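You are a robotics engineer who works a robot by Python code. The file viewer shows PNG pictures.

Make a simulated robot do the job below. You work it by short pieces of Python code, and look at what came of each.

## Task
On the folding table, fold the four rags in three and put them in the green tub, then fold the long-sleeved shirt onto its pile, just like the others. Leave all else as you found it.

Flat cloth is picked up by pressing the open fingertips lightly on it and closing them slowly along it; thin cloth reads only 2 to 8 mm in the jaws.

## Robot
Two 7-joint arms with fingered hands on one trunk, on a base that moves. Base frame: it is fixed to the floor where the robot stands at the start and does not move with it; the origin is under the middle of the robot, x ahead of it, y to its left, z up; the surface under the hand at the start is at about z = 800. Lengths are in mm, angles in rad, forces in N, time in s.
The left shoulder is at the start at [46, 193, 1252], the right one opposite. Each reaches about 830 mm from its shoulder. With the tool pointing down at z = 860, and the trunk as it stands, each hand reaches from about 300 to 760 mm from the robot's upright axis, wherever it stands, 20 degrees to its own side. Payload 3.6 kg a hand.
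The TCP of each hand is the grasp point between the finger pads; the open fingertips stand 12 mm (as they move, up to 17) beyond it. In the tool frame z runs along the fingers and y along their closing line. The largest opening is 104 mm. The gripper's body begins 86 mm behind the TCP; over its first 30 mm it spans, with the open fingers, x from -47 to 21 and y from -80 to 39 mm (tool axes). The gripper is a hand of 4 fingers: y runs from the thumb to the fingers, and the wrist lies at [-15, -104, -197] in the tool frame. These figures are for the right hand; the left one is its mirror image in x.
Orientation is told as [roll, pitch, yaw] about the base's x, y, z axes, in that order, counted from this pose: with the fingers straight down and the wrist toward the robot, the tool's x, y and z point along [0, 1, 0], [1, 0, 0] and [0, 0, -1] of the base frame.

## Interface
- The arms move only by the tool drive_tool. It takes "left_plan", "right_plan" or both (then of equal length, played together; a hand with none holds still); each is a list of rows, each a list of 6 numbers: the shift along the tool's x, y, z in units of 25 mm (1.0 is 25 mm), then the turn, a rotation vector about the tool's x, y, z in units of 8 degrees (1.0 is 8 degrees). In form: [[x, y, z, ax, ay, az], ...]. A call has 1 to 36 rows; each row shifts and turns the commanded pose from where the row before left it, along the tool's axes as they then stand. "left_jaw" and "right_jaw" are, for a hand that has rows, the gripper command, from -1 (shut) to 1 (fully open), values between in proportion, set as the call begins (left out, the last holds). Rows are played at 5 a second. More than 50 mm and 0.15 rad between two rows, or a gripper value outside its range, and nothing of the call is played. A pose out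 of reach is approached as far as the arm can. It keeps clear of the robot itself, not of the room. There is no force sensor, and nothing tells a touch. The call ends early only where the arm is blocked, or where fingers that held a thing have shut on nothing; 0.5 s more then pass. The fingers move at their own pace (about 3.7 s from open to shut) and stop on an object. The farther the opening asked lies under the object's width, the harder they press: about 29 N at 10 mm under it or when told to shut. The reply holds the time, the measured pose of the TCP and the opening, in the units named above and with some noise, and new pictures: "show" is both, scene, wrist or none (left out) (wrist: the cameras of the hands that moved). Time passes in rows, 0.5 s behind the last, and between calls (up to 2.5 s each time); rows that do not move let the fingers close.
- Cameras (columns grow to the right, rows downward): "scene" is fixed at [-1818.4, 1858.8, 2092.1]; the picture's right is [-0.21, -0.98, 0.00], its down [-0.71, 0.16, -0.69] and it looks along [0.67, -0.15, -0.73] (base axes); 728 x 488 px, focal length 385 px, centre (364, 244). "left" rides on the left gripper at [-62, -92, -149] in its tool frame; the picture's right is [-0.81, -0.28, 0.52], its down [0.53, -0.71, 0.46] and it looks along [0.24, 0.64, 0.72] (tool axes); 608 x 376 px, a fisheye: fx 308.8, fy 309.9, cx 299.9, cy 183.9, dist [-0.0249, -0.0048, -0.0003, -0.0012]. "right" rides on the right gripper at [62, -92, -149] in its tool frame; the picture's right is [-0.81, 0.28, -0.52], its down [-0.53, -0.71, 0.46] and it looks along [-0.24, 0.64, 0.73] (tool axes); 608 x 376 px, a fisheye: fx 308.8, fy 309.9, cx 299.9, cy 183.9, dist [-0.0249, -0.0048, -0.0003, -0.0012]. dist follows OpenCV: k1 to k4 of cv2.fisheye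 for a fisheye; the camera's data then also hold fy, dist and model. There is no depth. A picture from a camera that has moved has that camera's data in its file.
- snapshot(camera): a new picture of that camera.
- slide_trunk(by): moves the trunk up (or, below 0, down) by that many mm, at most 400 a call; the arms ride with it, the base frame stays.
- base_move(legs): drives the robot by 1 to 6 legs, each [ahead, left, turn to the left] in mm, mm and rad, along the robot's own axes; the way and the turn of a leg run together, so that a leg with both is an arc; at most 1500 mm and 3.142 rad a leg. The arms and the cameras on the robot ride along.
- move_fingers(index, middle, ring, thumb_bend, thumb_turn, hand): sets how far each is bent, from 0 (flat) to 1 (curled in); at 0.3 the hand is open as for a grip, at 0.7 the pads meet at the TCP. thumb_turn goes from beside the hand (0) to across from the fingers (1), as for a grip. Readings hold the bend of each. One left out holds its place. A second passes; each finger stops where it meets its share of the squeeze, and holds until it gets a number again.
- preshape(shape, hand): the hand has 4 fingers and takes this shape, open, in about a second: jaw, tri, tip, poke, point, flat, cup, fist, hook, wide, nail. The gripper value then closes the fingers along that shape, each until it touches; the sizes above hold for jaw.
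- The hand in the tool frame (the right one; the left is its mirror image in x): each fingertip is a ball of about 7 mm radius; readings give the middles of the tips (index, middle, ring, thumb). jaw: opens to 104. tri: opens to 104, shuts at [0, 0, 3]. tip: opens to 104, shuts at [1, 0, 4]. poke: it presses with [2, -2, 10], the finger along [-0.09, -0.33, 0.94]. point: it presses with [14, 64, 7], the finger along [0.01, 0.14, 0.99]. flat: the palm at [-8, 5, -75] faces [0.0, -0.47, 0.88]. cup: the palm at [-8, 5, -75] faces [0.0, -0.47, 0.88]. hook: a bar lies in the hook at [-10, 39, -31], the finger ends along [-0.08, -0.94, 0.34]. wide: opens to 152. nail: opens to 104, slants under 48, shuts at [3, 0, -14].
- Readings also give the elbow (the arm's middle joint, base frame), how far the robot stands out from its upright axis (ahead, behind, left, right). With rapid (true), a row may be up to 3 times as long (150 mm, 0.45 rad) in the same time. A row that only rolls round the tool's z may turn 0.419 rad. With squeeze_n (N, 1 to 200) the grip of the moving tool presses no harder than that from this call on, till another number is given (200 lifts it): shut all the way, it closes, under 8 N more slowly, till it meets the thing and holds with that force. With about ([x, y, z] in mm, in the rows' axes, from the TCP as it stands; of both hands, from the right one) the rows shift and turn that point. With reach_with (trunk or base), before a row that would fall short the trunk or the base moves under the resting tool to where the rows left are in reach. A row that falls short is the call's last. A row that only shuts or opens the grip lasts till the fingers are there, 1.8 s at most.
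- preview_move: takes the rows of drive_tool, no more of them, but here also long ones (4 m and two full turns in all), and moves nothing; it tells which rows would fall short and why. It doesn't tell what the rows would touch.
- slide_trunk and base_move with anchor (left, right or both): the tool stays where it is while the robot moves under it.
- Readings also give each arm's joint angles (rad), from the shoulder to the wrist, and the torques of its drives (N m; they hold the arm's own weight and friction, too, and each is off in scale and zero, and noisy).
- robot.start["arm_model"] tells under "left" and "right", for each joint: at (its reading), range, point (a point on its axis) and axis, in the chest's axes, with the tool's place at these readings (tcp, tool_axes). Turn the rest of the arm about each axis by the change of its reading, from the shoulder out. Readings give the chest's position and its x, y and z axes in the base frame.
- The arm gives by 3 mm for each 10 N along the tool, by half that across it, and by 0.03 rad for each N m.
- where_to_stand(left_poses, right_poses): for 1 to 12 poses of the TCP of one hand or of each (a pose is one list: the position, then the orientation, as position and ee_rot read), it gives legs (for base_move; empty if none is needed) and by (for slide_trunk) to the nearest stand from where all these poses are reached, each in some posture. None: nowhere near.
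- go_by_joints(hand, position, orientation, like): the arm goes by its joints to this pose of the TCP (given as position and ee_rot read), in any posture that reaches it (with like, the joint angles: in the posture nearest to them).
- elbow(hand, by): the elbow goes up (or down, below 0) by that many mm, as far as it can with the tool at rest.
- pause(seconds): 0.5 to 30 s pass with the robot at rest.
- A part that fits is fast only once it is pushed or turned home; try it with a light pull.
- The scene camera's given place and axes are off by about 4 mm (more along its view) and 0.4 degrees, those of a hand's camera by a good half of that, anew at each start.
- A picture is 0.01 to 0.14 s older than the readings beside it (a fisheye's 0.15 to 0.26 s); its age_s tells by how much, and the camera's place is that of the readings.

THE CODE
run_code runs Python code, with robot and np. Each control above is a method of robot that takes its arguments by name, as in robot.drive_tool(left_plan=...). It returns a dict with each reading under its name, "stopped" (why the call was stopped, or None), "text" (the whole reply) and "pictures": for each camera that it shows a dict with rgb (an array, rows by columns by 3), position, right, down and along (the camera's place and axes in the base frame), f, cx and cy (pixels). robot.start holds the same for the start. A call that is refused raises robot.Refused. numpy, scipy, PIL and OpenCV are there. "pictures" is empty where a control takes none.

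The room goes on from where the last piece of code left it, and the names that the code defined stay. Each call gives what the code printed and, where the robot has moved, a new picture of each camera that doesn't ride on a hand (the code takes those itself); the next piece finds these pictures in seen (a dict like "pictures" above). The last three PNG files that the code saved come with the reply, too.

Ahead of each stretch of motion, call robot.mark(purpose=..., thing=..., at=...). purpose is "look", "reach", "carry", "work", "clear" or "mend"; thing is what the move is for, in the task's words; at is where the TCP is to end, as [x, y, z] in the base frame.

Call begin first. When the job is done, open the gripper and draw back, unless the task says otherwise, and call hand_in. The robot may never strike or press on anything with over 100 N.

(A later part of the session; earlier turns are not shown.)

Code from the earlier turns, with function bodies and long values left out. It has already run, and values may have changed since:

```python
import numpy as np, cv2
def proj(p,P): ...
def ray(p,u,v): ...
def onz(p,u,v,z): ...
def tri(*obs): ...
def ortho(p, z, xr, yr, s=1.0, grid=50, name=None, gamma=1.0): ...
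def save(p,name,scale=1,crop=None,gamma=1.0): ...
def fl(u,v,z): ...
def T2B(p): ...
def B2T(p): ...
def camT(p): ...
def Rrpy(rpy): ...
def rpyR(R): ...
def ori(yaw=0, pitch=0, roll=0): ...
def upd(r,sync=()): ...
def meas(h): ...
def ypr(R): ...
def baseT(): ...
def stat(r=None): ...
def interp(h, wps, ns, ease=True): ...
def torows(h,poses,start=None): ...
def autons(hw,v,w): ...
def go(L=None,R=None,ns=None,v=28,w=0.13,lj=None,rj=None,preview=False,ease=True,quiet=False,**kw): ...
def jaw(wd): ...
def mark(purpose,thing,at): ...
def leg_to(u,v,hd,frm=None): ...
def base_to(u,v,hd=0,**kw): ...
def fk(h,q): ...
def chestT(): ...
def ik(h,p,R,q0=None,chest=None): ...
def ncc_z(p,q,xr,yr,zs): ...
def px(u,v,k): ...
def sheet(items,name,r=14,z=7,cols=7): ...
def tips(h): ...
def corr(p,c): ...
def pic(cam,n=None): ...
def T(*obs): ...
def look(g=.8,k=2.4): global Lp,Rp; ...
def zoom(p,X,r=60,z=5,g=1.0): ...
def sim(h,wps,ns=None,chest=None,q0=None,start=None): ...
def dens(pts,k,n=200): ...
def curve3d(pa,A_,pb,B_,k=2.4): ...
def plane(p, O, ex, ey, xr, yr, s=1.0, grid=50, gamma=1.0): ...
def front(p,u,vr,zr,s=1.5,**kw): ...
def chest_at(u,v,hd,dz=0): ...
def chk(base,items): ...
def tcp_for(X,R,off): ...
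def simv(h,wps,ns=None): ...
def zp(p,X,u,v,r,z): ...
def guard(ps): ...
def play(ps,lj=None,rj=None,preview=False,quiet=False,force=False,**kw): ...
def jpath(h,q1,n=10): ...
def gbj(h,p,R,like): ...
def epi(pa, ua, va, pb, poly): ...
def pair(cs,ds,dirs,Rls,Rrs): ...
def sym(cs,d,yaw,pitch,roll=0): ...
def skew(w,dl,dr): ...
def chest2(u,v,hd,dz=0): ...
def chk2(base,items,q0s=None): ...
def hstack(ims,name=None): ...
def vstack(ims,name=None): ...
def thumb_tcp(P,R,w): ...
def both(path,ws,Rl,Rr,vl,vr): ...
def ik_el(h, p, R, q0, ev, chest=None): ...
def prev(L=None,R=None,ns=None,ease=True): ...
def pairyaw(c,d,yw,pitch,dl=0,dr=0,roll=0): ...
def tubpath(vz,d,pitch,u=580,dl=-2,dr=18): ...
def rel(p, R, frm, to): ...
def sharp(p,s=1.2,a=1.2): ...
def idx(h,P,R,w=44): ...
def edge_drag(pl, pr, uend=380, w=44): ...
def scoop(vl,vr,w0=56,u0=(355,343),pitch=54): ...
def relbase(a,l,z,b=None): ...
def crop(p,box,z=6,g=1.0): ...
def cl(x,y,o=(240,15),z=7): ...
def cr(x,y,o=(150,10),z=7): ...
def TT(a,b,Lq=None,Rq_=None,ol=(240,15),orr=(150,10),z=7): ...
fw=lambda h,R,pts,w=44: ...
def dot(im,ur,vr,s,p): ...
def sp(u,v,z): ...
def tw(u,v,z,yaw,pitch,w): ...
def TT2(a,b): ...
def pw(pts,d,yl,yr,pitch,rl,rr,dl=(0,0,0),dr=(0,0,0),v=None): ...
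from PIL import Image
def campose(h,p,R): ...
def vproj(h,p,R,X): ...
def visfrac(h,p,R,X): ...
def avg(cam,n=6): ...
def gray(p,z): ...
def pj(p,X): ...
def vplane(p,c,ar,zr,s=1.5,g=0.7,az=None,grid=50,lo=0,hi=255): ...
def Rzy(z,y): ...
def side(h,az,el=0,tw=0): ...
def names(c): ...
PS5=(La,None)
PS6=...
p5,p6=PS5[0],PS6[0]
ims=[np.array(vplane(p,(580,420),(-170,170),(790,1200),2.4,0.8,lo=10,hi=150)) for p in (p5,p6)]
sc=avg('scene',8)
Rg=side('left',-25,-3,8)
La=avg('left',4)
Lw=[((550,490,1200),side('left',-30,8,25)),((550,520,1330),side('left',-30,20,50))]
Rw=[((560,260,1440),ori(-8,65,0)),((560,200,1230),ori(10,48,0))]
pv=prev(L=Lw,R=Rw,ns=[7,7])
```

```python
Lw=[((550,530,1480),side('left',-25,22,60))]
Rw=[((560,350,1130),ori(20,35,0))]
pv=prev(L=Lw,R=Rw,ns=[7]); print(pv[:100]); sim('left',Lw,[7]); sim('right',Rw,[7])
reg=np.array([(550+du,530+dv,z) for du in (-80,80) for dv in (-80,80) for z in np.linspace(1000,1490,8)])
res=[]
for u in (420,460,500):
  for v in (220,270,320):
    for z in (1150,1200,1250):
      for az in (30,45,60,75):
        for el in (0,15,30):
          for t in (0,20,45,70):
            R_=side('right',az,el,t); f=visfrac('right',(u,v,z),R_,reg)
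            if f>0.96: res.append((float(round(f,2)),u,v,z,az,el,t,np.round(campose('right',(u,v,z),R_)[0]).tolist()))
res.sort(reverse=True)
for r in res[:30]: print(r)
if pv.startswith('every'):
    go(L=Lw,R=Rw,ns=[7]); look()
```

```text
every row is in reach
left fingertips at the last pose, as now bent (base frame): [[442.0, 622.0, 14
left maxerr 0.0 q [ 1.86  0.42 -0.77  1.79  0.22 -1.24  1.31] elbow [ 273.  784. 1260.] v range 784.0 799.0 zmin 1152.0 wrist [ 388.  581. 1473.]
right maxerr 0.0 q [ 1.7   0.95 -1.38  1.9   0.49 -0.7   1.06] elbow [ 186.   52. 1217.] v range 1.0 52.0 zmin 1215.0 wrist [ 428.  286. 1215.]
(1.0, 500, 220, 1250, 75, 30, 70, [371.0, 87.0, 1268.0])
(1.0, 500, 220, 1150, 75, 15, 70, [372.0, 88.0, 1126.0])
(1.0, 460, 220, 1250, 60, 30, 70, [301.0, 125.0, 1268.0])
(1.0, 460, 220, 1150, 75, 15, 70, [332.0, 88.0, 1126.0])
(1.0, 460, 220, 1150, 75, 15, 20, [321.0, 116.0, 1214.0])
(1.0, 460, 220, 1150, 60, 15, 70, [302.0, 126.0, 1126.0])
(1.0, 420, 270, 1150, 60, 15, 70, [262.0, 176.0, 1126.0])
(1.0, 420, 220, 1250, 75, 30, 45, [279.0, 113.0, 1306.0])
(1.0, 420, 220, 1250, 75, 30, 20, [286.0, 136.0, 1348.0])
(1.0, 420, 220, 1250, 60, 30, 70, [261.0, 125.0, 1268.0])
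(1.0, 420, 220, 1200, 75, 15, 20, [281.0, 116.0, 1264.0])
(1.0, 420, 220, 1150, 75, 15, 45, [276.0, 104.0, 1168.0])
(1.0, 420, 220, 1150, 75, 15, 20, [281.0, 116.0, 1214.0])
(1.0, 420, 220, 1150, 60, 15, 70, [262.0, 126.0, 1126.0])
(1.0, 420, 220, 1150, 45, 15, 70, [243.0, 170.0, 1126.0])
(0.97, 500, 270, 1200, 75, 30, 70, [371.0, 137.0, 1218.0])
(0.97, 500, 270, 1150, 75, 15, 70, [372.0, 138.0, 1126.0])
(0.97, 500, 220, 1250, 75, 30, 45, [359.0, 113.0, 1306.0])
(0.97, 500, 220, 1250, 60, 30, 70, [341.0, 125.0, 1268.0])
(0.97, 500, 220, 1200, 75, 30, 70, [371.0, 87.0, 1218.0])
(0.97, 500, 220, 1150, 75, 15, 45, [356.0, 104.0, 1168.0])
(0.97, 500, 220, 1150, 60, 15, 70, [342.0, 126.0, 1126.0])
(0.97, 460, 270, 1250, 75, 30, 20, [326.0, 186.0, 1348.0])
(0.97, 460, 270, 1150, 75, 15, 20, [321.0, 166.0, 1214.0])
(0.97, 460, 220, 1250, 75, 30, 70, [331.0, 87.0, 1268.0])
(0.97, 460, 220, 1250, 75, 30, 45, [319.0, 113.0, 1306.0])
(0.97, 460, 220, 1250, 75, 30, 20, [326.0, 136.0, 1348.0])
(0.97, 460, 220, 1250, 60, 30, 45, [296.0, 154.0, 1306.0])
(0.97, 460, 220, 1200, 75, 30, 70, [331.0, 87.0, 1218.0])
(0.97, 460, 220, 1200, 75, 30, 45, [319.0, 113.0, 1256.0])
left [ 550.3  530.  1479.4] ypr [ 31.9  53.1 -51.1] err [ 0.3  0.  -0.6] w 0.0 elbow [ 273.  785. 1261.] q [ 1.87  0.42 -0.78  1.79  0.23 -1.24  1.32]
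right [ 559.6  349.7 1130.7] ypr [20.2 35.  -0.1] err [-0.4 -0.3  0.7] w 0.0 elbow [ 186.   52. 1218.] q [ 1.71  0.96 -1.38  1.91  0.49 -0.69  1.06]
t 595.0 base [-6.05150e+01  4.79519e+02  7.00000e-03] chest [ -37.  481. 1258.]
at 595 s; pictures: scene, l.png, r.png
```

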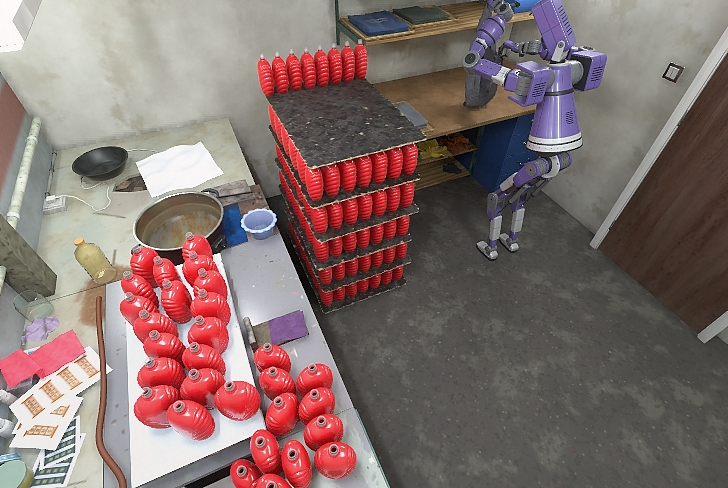

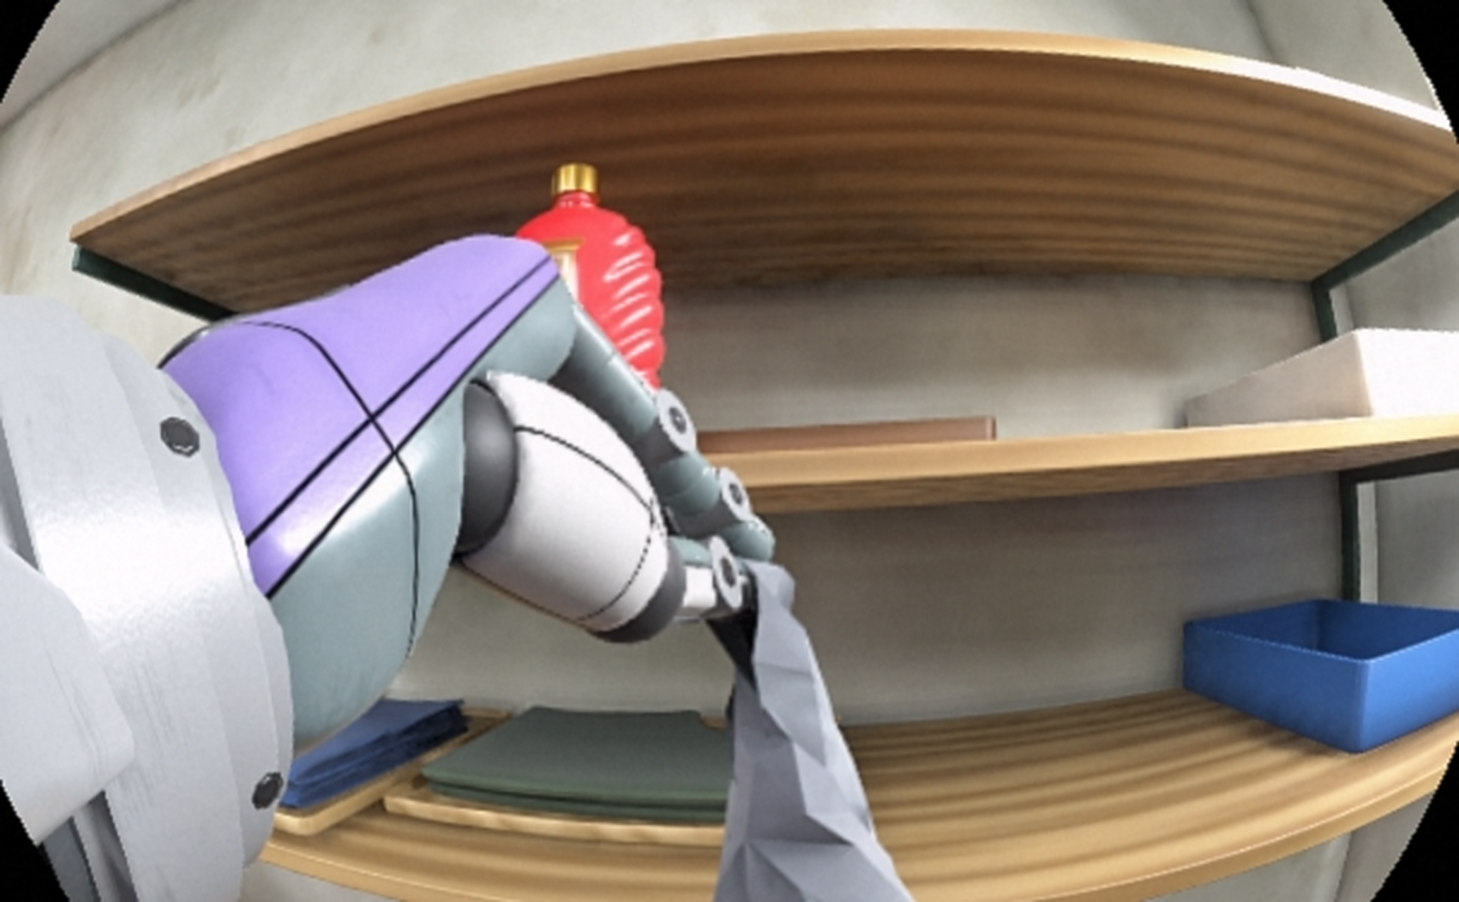

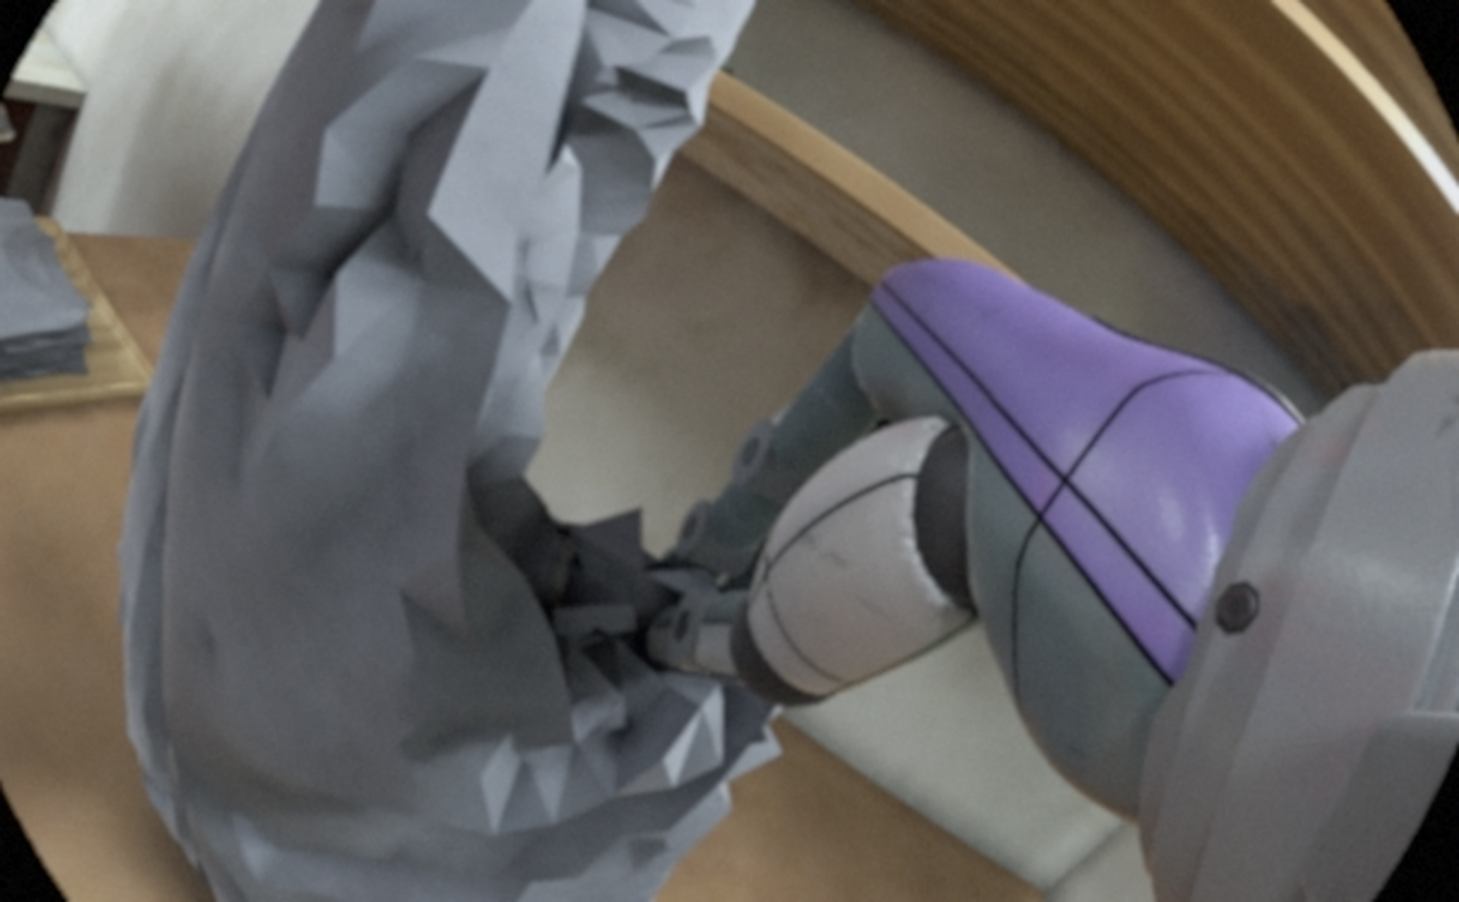

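```python
mark('clear','long-sleeved shirt',(450,240,1230))
Rw=[((558,348,1128),ori(20,33,0)),((510,290,1160),ori(35,45,0)),((450,240,1230),side('right',62,22,55))]
Lw=[((550,530,1480),side('left',-25,22,60)),((550,530,1500),side('left',-25,22,60)),((550,530,1540),side('left',-25,20,60))]
pv=prev(L=Lw,R=Rw,ns=[6,4,5]); print(pv[:100]); sim('right',Rw,[6,4,5])
if pv.startswith('every'):
    go(L=Lw,R=Rw,ns=[6,4,5],rj=jaw(50),ease=False)
    Ra=avg('right',10); PS7=(pic('left'),Ra); save(Ra,'r.png',2.4,gamma=0.8)
    sc=avg('scene',6)
    ims=[np.array(vplane(p,(550,530),(-200,200),(780,1600),1.5,0.9,lo=20,hi=170)) for p in (Ra,sc)]
    Image.fromarray(np.hstack(ims)).save('a.png')
```

```text
every row is in reach
left fingertips at the last pose, as now bent (base frame): [[442.0, 622.0, 15
right maxerr 0.0 q [ 2.26  1.51 -2.05  1.93  0.74  0.42  1.38] elbow [  33.  -21. 1255.] v range -21.0 52.0 zmin 1218.0 wrist [ 346.  106. 1225.]
left [ 550.2  529.7 1539.6] ypr [ 34.3  54.2 -54. ] err [ 0.2 -0.3 -0.4] w 0.0 elbow [ 275.  770. 1300.] q [ 2.    0.37 -0.76  1.65  0.28 -1.21  1.27]
right [ 448.6  239.3 1229.9] ypr [ 0.3 49.4 54.6] err [-1.4 -0.7 -0.1] w 50.2 elbow [  33.  -21. 1258.] q [ 2.44  1.51 -2.24  1.93  0.76  0.42  1.37]
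t 599.4 base [-6.05350e+01  4.79421e+02  7.00000e-03] chest [ -37.  481. 1259.]
at 602 s; pictures: scene, r.png, a.png
```

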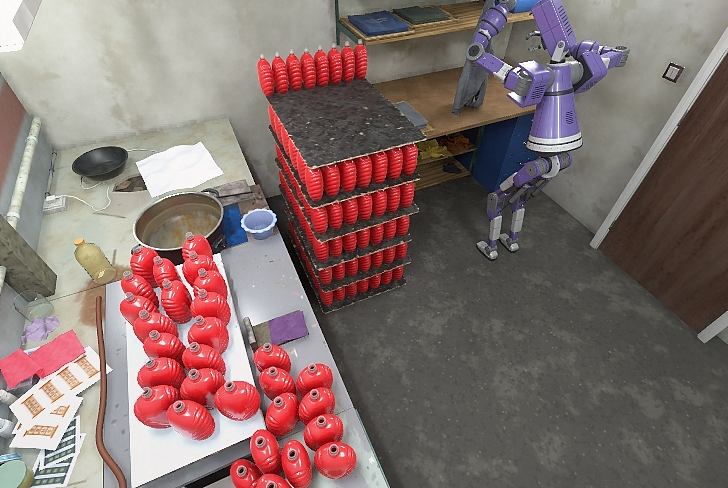

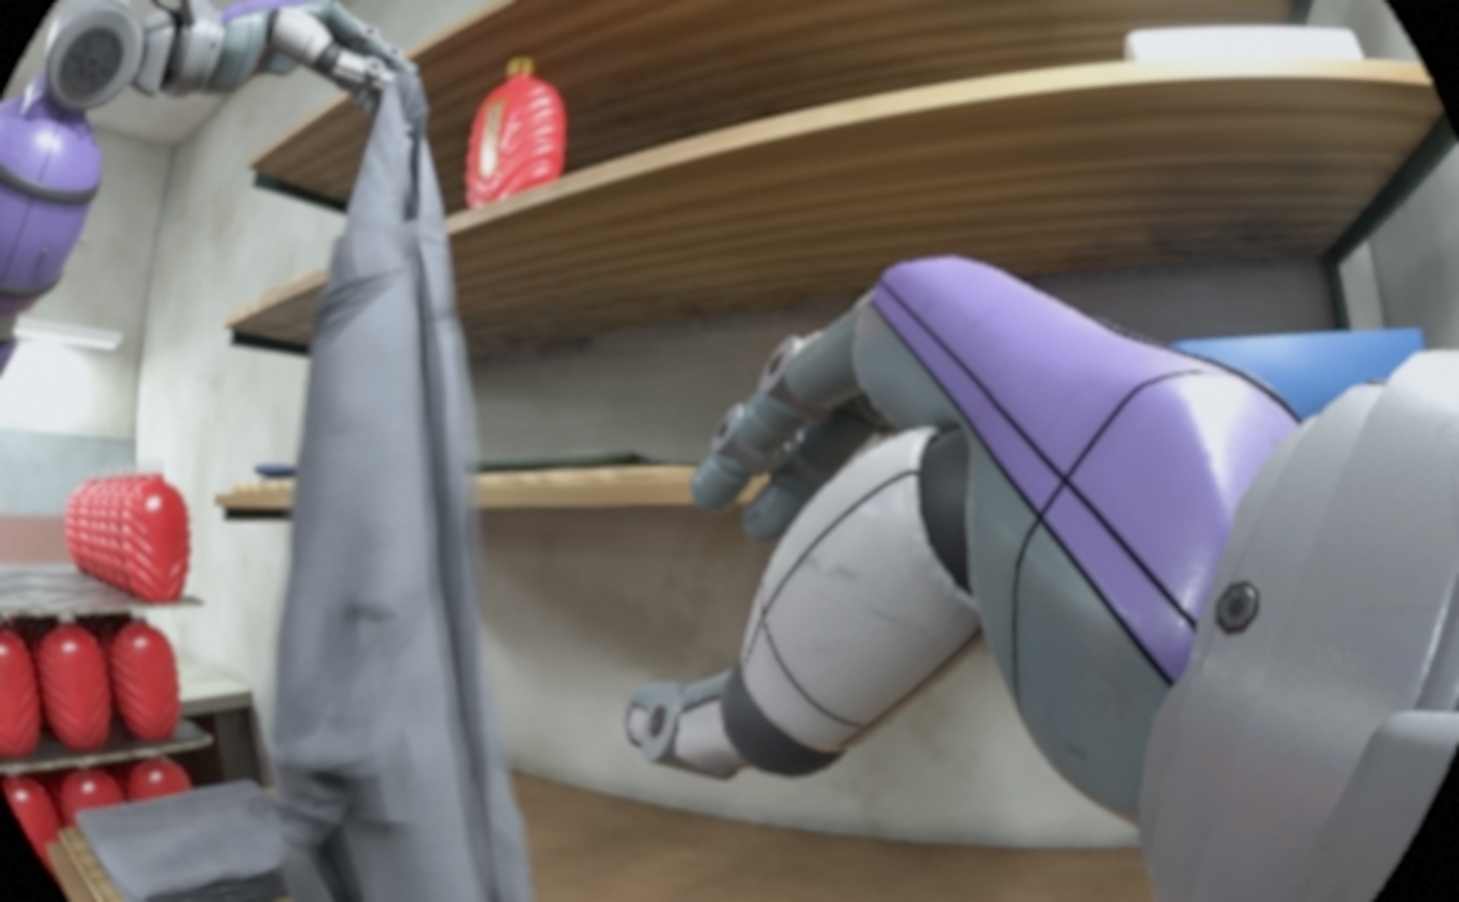

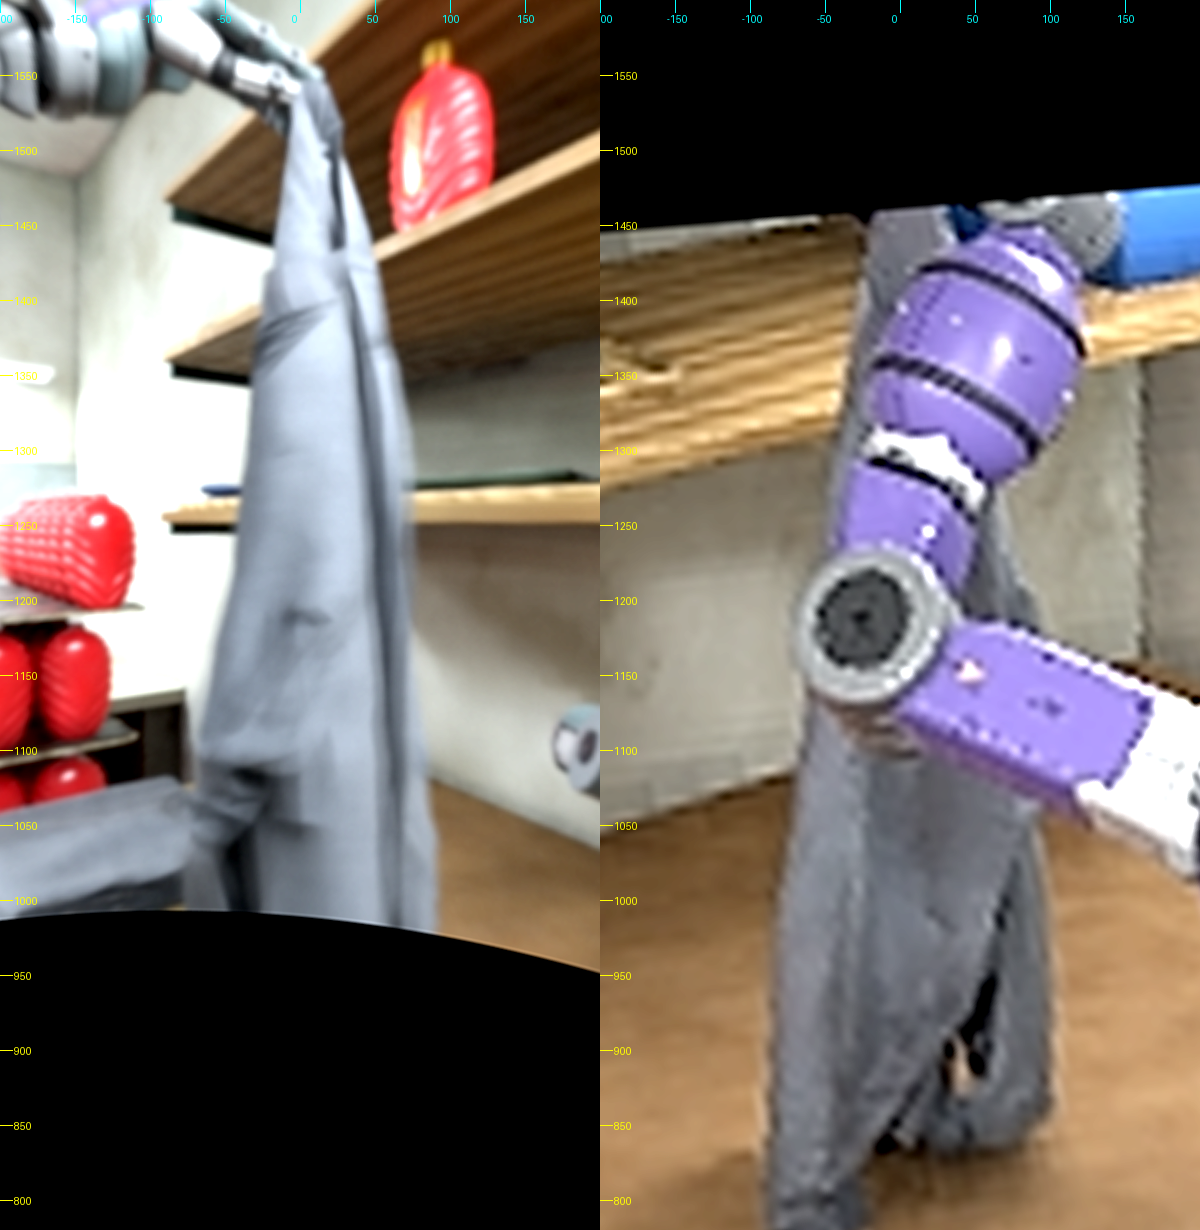

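```python
stat()
Ra=avg('right',14); PS7=(pic('left'),Ra)
i1=vplane(Ra,(550,530),(-110,130),(1270,1570),3.6,1.0,lo=40,hi=170)
i2=vplane(Ra,(550,530),(-110,130),(980,1280),3.6,1.0,lo=40,hi=170)
Image.fromarray(np.hstack([np.array(i1),np.array(i2)])).save('a.png'); print(Ra['position'])
save(PS7[0],'l.png',2.4,gamma=0.8)
```

```text
left [ 550.2  529.7 1539.6] ypr [ 34.3  54.2 -54. ] err [ 0.2 -0.3 -0.4] w 0.0 elbow [ 275.  770. 1300.] q [ 2.    0.37 -0.76  1.65  0.28 -1.21  1.27]
right [ 448.6  239.3 1229.9] ypr [ 0.3 49.4 54.6] err [-1.4 -0.7 -0.1] w 50.2 elbow [  33.  -21. 1258.] q [ 2.44  1.51 -2.24  1.93  0.76  0.42  1.37]
t 599.4 base [-6.05350e+01  4.79421e+02  7.00000e-03] chest [ -37.  481. 1259.]
[ 289.25217946  153.20685165 1252.99618906]
at 603 s; pictures: a.png, l.png
```

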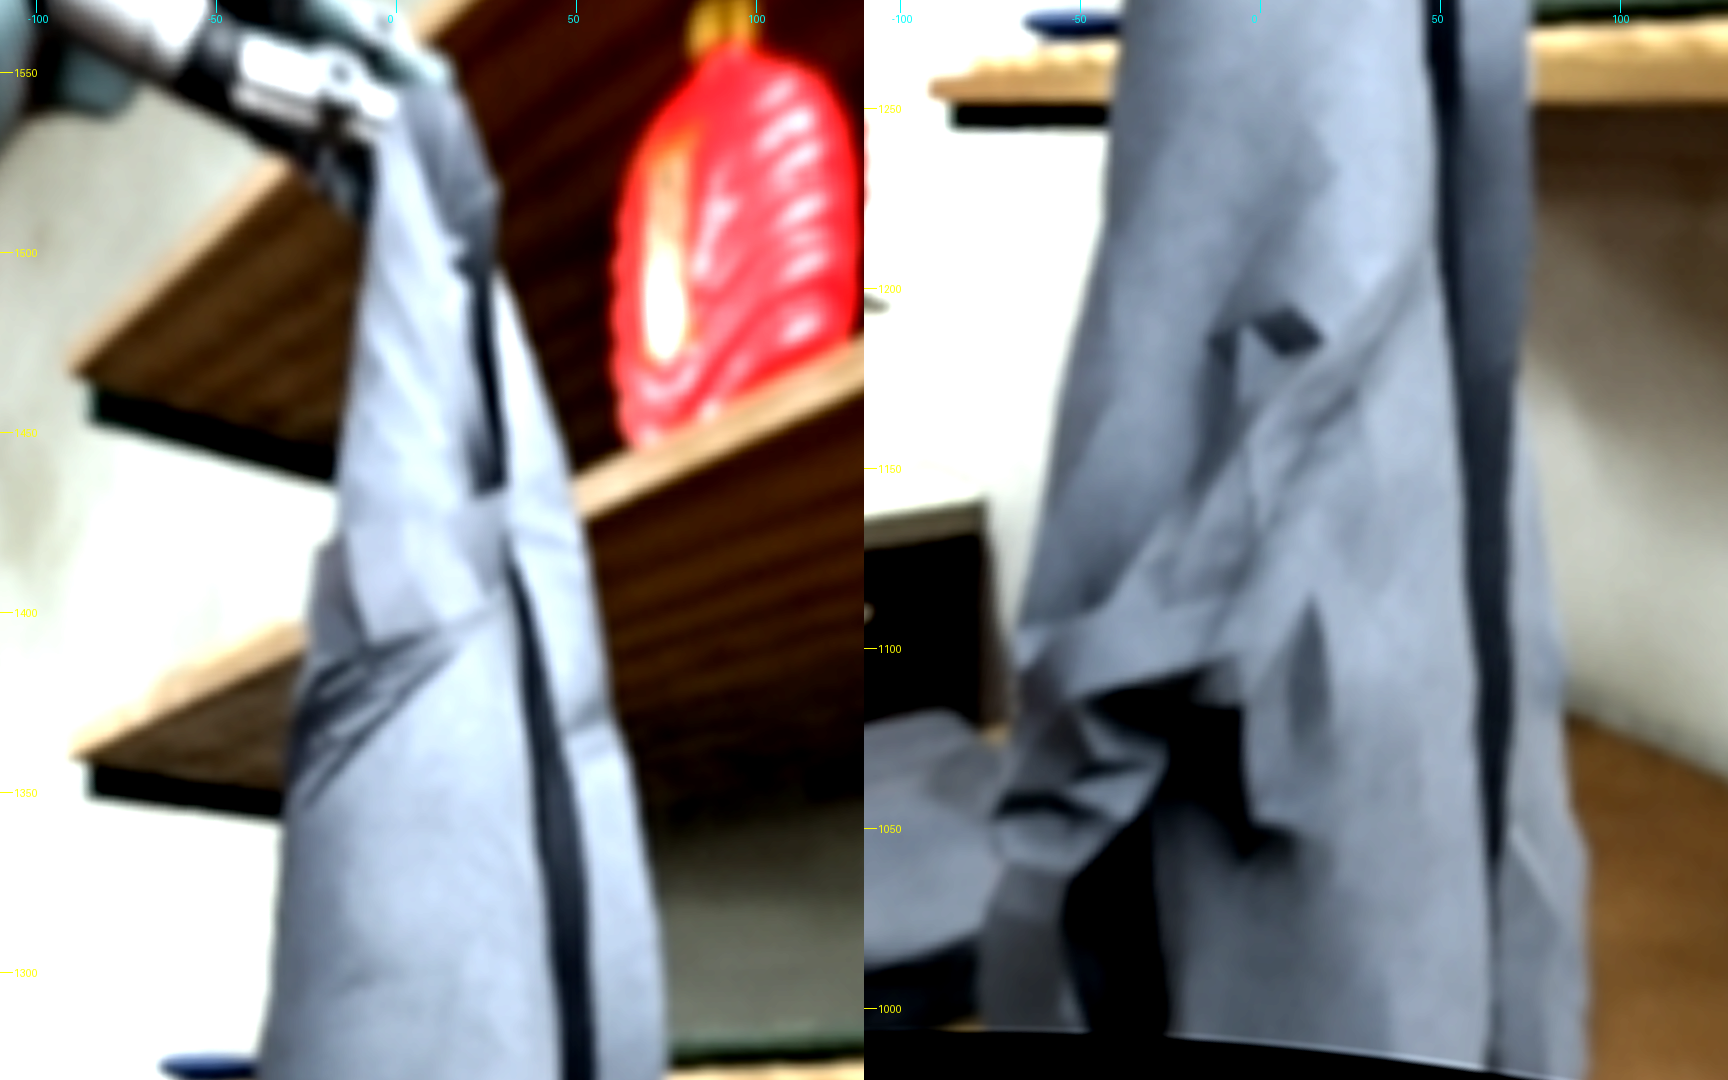

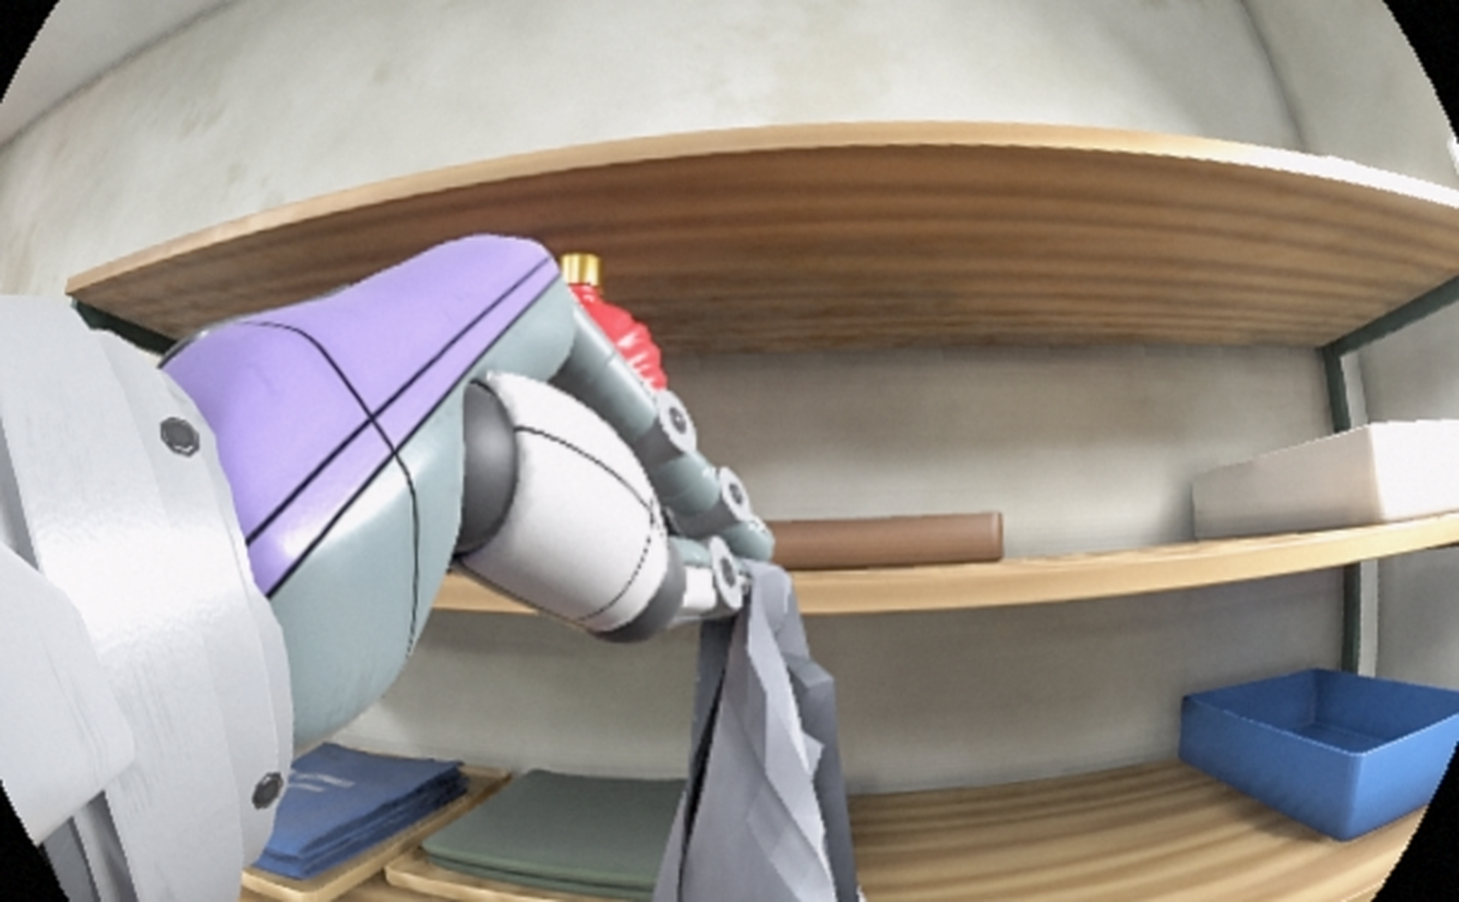

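```python
sc=avg('scene',8)
print(onz(sc,458,112,801), onz(sc,485,104,801))
crop(sc,(440,40,510,125),11,0.8).save('a.png') if hasattr(crop(sc,(440,40,510,125),11,0.8),'save') else hstack([crop(sc,(440,40,510,125),11,0.8)],'a.png')
reg=np.array([(550+du,530+dv,z) for du in (-70,70) for dv in (-90,90) for z in np.linspace(830,1520,10)])
res=[]
for u in (360,400,440):
  for v in (280,330,380,430):
    for z in (1050,1120,1190,1260):
      for az in (15,30,45,60,75):
        for el in (0,15,30,45):
          for t in (-20,0,20,45,70,95,120):
            R_=side('right',az,el,t); f=visfrac('right',(u,v,z),R_,reg)
            if f>0.85: res.append((float(round(f,2)),u,v,z,az,el,t,np.round(campose('right',(u,v,z),R_)[0]).tolist()))
res.sort(reverse=True)
for r in res[:30]: print(r)
```

```text
[546.13238799 589.12605488 801.        ] [567.43659885 350.60656842 801.        ]
(0.98, 360, 280, 1050, 30, 15, 95, [187.0, 242.0, 995.0])
(0.95, 440, 280, 1050, 45, 15, 95, [282.0, 198.0, 995.0])
(0.95, 400, 280, 1050, 30, 15, 95, [227.0, 242.0, 995.0])
(0.92, 400, 330, 1050, 30, 15, 95, [227.0, 292.0, 995.0])
(0.92, 360, 280, 1260, 45, 45, 70, [189.0, 236.0, 1319.0])
(0.92, 360, 280, 1260, 30, 45, 95, [182.0, 240.0, 1297.0])
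(0.92, 360, 280, 1190, 30, 30, 95, [179.0, 238.0, 1180.0])
(0.92, 360, 280, 1120, 30, 30, 95, [179.0, 238.0, 1110.0])
(0.92, 360, 280, 1120, 30, 15, 95, [187.0, 242.0, 1065.0])
(0.92, 360, 280, 1050, 45, 15, 70, [183.0, 230.0, 1026.0])
(0.9, 440, 330, 1260, 30, 45, 120, [277.0, 245.0, 1287.0])
(0.9, 440, 330, 1120, 30, 30, 120, [276.0, 244.0, 1099.0])
(0.9, 440, 280, 1120, 45, 15, 95, [282.0, 198.0, 1065.0])
(0.9, 400, 280, 1260, 75, 15, 0, [278.0, 180.0, 1358.0])
(0.9, 400, 280, 1260, 30, 45, 95, [222.0, 240.0, 1297.0])
(0.9, 400, 280, 1260, 30, 30, 120, [236.0, 194.0, 1239.0])
(0.9, 400, 280, 1260, 15, 45, 120, [221.0, 240.0, 1287.0])
(0.9, 400, 280, 1190, 75, 0, 0, [273.0, 160.0, 1252.0])
(0.9, 400, 280, 1190, 30, 30, 120, [236.0, 194.0, 1169.0])
(0.9, 400, 280, 1120, 30, 15, 95, [227.0, 242.0, 1065.0])
(0.9, 400, 280, 1050, 60, 15, 70, [242.0, 186.0, 1026.0])
(0.9, 400, 280, 1050, 45, 15, 95, [242.0, 198.0, 995.0])
(0.9, 360, 330, 1260, 30, 45, 95, [182.0, 290.0, 1297.0])
(0.9, 360, 330, 1050, 30, 15, 95, [187.0, 292.0, 995.0])
(0.9, 360, 330, 1050, 15, 15, 95, [183.0, 338.0, 995.0])
(0.9, 360, 280, 1260, 75, 30, 0, [246.0, 209.0, 1388.0])
(0.9, 360, 280, 1260, 30, 45, 120, [197.0, 195.0, 1287.0])
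(0.9, 360, 280, 1260, 15, 45, 120, [181.0, 240.0, 1287.0])
(0.9, 360, 280, 1260, 15, 30, 120, [180.0, 240.0, 1239.0])
(0.9, 360, 280, 1190, 30, 45, 120, [197.0, 195.0, 1217.0])
at 603 s; pictures: a.png
```

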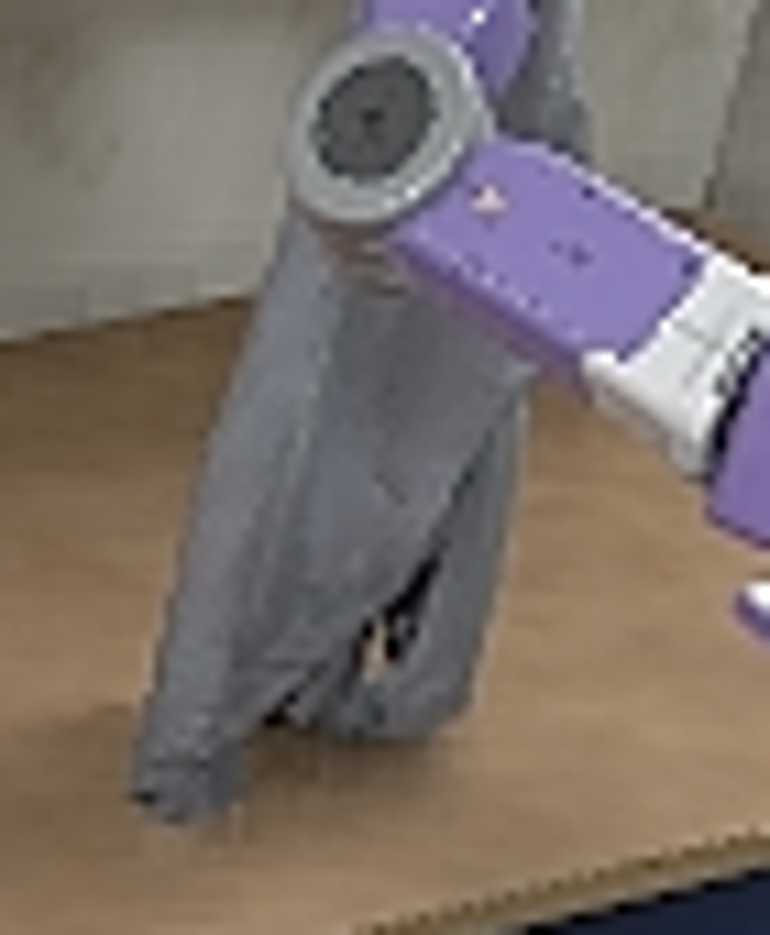

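```python
reg=np.array([(560+du,525+dv,z) for du in (-45,45) for dv in (-45,45) for z in np.linspace(1280,1540,8)])
res=[]
for u in (480,520,560):
  for v in (380,410):
    for z in (1330,1370,1410):
      for az in (45,60,75,90):
        for el in (0,15,30):
          for t in (0,20,45,70):
            R_=side('right',az,el,t); f=visfrac('right',(u,v,z),R_,reg)
            if f>0.9: res.append((float(round(f,2)),u,v,z,az,el,t,np.round(campose('right',(u,v,z),R_)[0]).tolist()))
res.sort(reverse=True)
for r in res[:20]: print(r)
Lw=[((550,530,1545),side('left',-70,18,55))]
print(prev(L=Lw,ns=[8])[:60]); sim('left',Lw,[8])
```

```text
(1.0, 560, 410, 1410, 75, 30, 70, [431.0, 277.0, 1428.0])
(1.0, 560, 410, 1370, 75, 30, 20, [426.0, 326.0, 1468.0])
(1.0, 560, 410, 1370, 75, 15, 70, [432.0, 278.0, 1346.0])
(1.0, 560, 410, 1370, 60, 15, 70, [402.0, 316.0, 1346.0])
(1.0, 560, 410, 1370, 45, 15, 70, [383.0, 360.0, 1346.0])
(1.0, 560, 410, 1330, 75, 15, 70, [432.0, 278.0, 1306.0])
(1.0, 560, 410, 1330, 75, 15, 45, [416.0, 294.0, 1348.0])
(1.0, 560, 410, 1330, 75, 15, 20, [421.0, 306.0, 1394.0])
(1.0, 560, 410, 1330, 75, 0, 70, [435.0, 289.0, 1265.0])
(1.0, 560, 410, 1330, 75, 0, 45, [416.0, 294.0, 1309.0])
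(1.0, 560, 410, 1330, 60, 0, 70, [408.0, 326.0, 1265.0])
(1.0, 560, 410, 1330, 45, 0, 70, [391.0, 368.0, 1265.0])
(1.0, 560, 380, 1410, 90, 30, 45, [451.0, 240.0, 1466.0])
(1.0, 560, 380, 1410, 90, 30, 20, [452.0, 264.0, 1508.0])
(1.0, 560, 380, 1410, 90, 30, 0, [468.0, 282.0, 1538.0])
(1.0, 560, 380, 1410, 75, 30, 70, [431.0, 247.0, 1428.0])
(1.0, 560, 380, 1410, 60, 30, 70, [401.0, 285.0, 1428.0])
(1.0, 560, 380, 1410, 45, 30, 70, [382.0, 329.0, 1428.0])
(1.0, 560, 380, 1370, 90, 30, 45, [451.0, 240.0, 1426.0])
(1.0, 560, 380, 1370, 90, 30, 20, [452.0, 264.0, 1468.0])
every row is in reach
left fingertips at the last pose, as n
left maxerr 0.0 q [ 1.93  0.39 -0.49  1.23  1.47 -0.81  0.35] elbow [ 273.  782. 1283.] v range 780.0 801.0 zmin 1283.0 wrist [ 466.  677. 1529.]
at 603 s; pictures: scene
```

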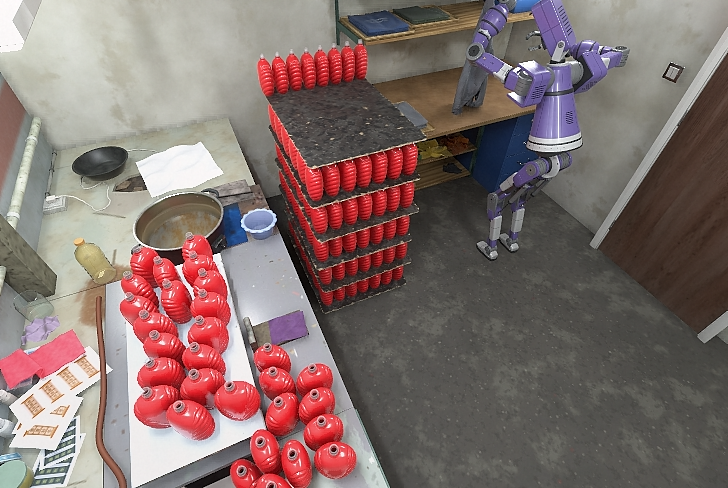

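```python
Rw=[((555,400,1375),side('right',70,24,30))]
print(visfrac('right',*Rw[0],reg))
pv=prev(R=Rw,ns=[8]); print(pv[:60]); sim('right',Rw,[8])
if pv.startswith('every'):
    mark('reach','long-sleeved shirt',(555,400,1375))
    go(R=Rw,ns=[8])
    Ra=avg('right',14); PS8=(pic('left'),Ra); save(Ra,'r.png',2.4,gamma=0.9)
    vplane(Ra,(560,525),(-110,110),(1230,1570),3.4,1.0,lo=40,hi=180).save('a.png')
```

```text
0.96875
every row is in reach
right fingertips at the last pose, as 
right maxerr 0.0 q [ 2.52  0.88 -1.97  1.65  1.58 -0.12  1.29] elbow [ 172.   67. 1368.] v range -20.0 67.0 zmin 1263.0 wrist [ 449.  268. 1393.]
left [ 550.5  530.1 1539.7] ypr [ 34.3  54.2 -54. ] err [ 0.5  0.1 -0.3] w 0.0 elbow [ 274.  770. 1300.] q [ 1.99  0.37 -0.76  1.65  0.28 -1.21  1.27]
right [ 554.6  399.  1376.1] ypr [-7.  27.1 62.9] err [-0.4 -1.   1.1] w 50.2 elbow [ 162.   77. 1400.] q [ 2.67  0.82 -2.21  1.66  1.31  0.01  1.67]
t 605.0 base [-6.04370e+01  4.79402e+02  7.00000e-03] chest [ -37.  481. 1259.]
at 606 s; pictures: scene, r.png, a.png
```

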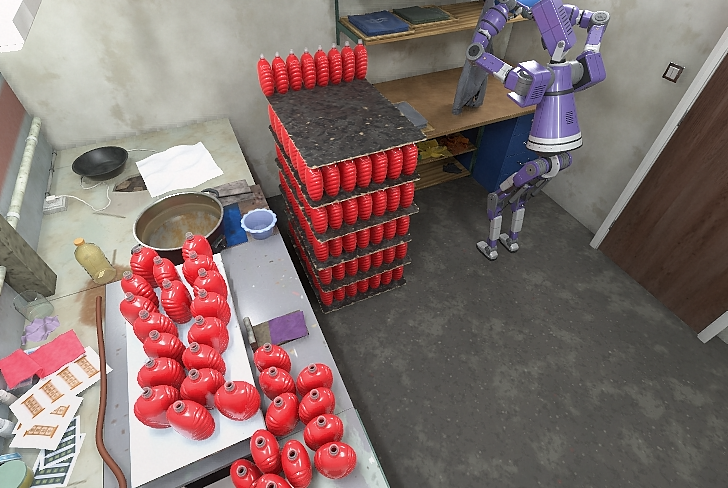

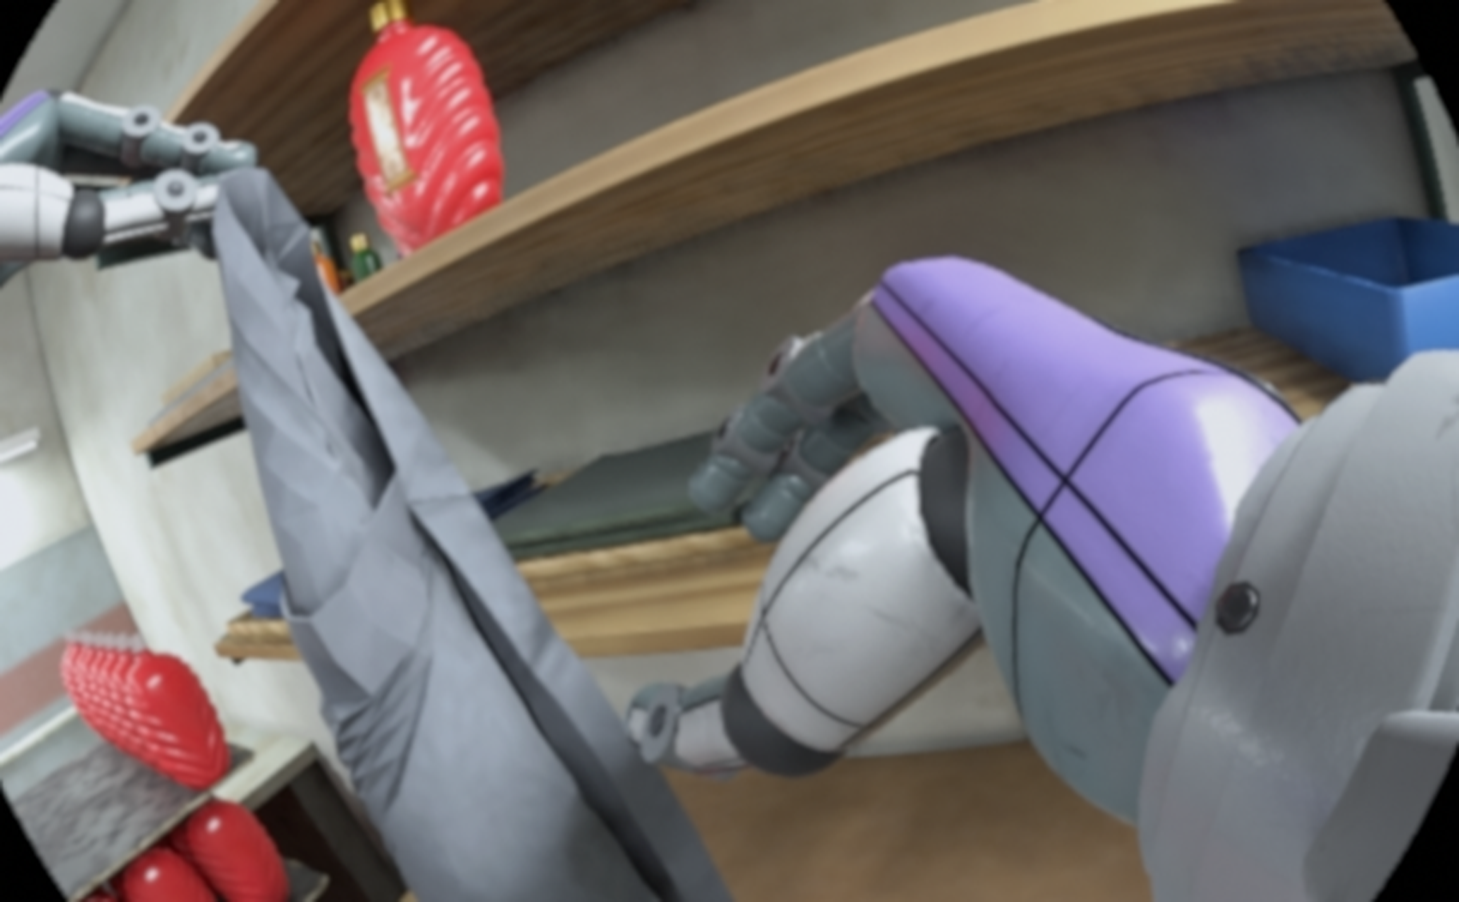

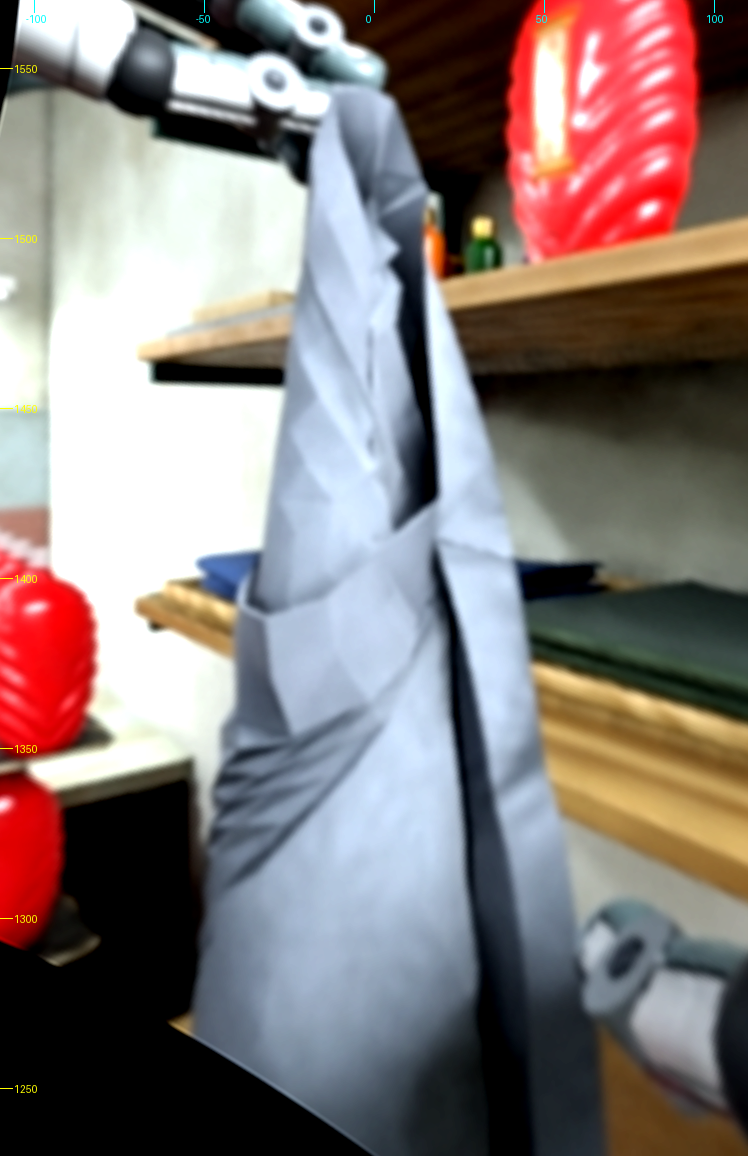

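```python
def vray(p,c,a,z,az=None):
    n=np.array(c[:2],float)-p['position'][:2] if az is None else np.array([np.cos(np.radians(az)),np.sin(np.radians(az))])
    n/=np.linalg.norm(n); r=np.array([n[1],-n[0]]); X=np.array([c[0]+a*r[0],c[1]+a*r[1],z]); d=X-p['position']; return p['position'],d/np.linalg.norm(d)
def TV(*obs,flat=False):
    M=np.zeros((3,3)); bb=np.zeros(3); rs=[vray(*o) for o in obs]
    if flat: rs=[(np.r_[o[:2],0],np.r_[d[:2],0]/np.linalg.norm(d[:2])) for o,d in rs]
    for o,d in rs: Q=np.eye(3)-np.outer(d,d); M+=Q; bb+=Q@o
    X=np.linalg.solve(M,bb); return np.round(X,1),[round(float(np.linalg.norm((np.eye(3)-np.outer(d,d))@(X-o))),1) for o,d in rs]
p7,p8=PS7[1],PS8[1]
print('neck',TV((p7,(550,530),30,1435),(p8,(560,525),19,1423)))
print('U left',TV((p7,(550,530),-21,1420),(p8,(560,525),-39,1394)))
print('crease',TV((p7,(550,530),60,1370),(p8,(560,525),49,1341)))
Lw=[((550,530,1550),side('left',-85,18,55))]; Rw=[((545,375,1290),side('right',72,22,25))]
pv=prev(L=Lw,R=Rw,ns=[9]); print(pv[:60]); sim('left',Lw,[9]); sim('right',Rw,[9])
if pv.startswith('every'):
    go(L=Lw,R=Rw,ns=[9],rj=jaw(36))
    Ra=avg('right',14); PS9=(pic('left'),Ra); save(Ra,'r.png',2.4,gamma=0.9)
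    vplane(Ra,(550,520),(-130,130),(1130,1570),2.7,1.0,lo=30,hi=180).save('a.png')
```

```text
neck (array([ 559.2,  493.8, 1425.2]), [0.3, 0.3])
U left (array([ 507.1,  503.3, 1403.3]), [1.2, 1.2])
crease (array([ 568.8,  464.4, 1358.7]), [1.5, 1.5])
every row is in reach
left fingertips at the last pose, as n
left maxerr 0.0 q [ 2.03  0.25 -0.33  0.81  1.77 -1.07 -0.09] elbow [ 279.  744. 1317.] v range 744.0 801.0 zmin 1287.0 wrist [ 507.  693. 1534.]
right maxerr 0.0 q [ 2.24  1.02 -1.82  1.77  1.06 -0.08  1.68] elbow [ 164.   38. 1306.] v range 38.0 76.0 zmin 1306.0 wrist [ 441.  242. 1307.]
left [ 549.7  530.1 1549.9] ypr [-19.   51.3 -60.4] err [-0.3  0.1 -0.1] w 0.0 elbow [ 277.  750. 1319.] q [ 2.04  0.28 -0.39  0.81  1.84 -1.04 -0.1 ]
right [ 545.2  374.2 1290.8] ypr [-8.3 23.3 66.2] err [ 0.2 -0.8  0.8] w 35.9 elbow [ 163.   37. 1303.] q [ 2.22  1.03 -1.8   1.77  1.08 -0.08  1.66]
t 607.9 base [-6.05150e+01  4.79519e+02  7.00000e-03] chest [ -37.  481. 1259.]
at 610 s; pictures: scene, r.png, a.png
```

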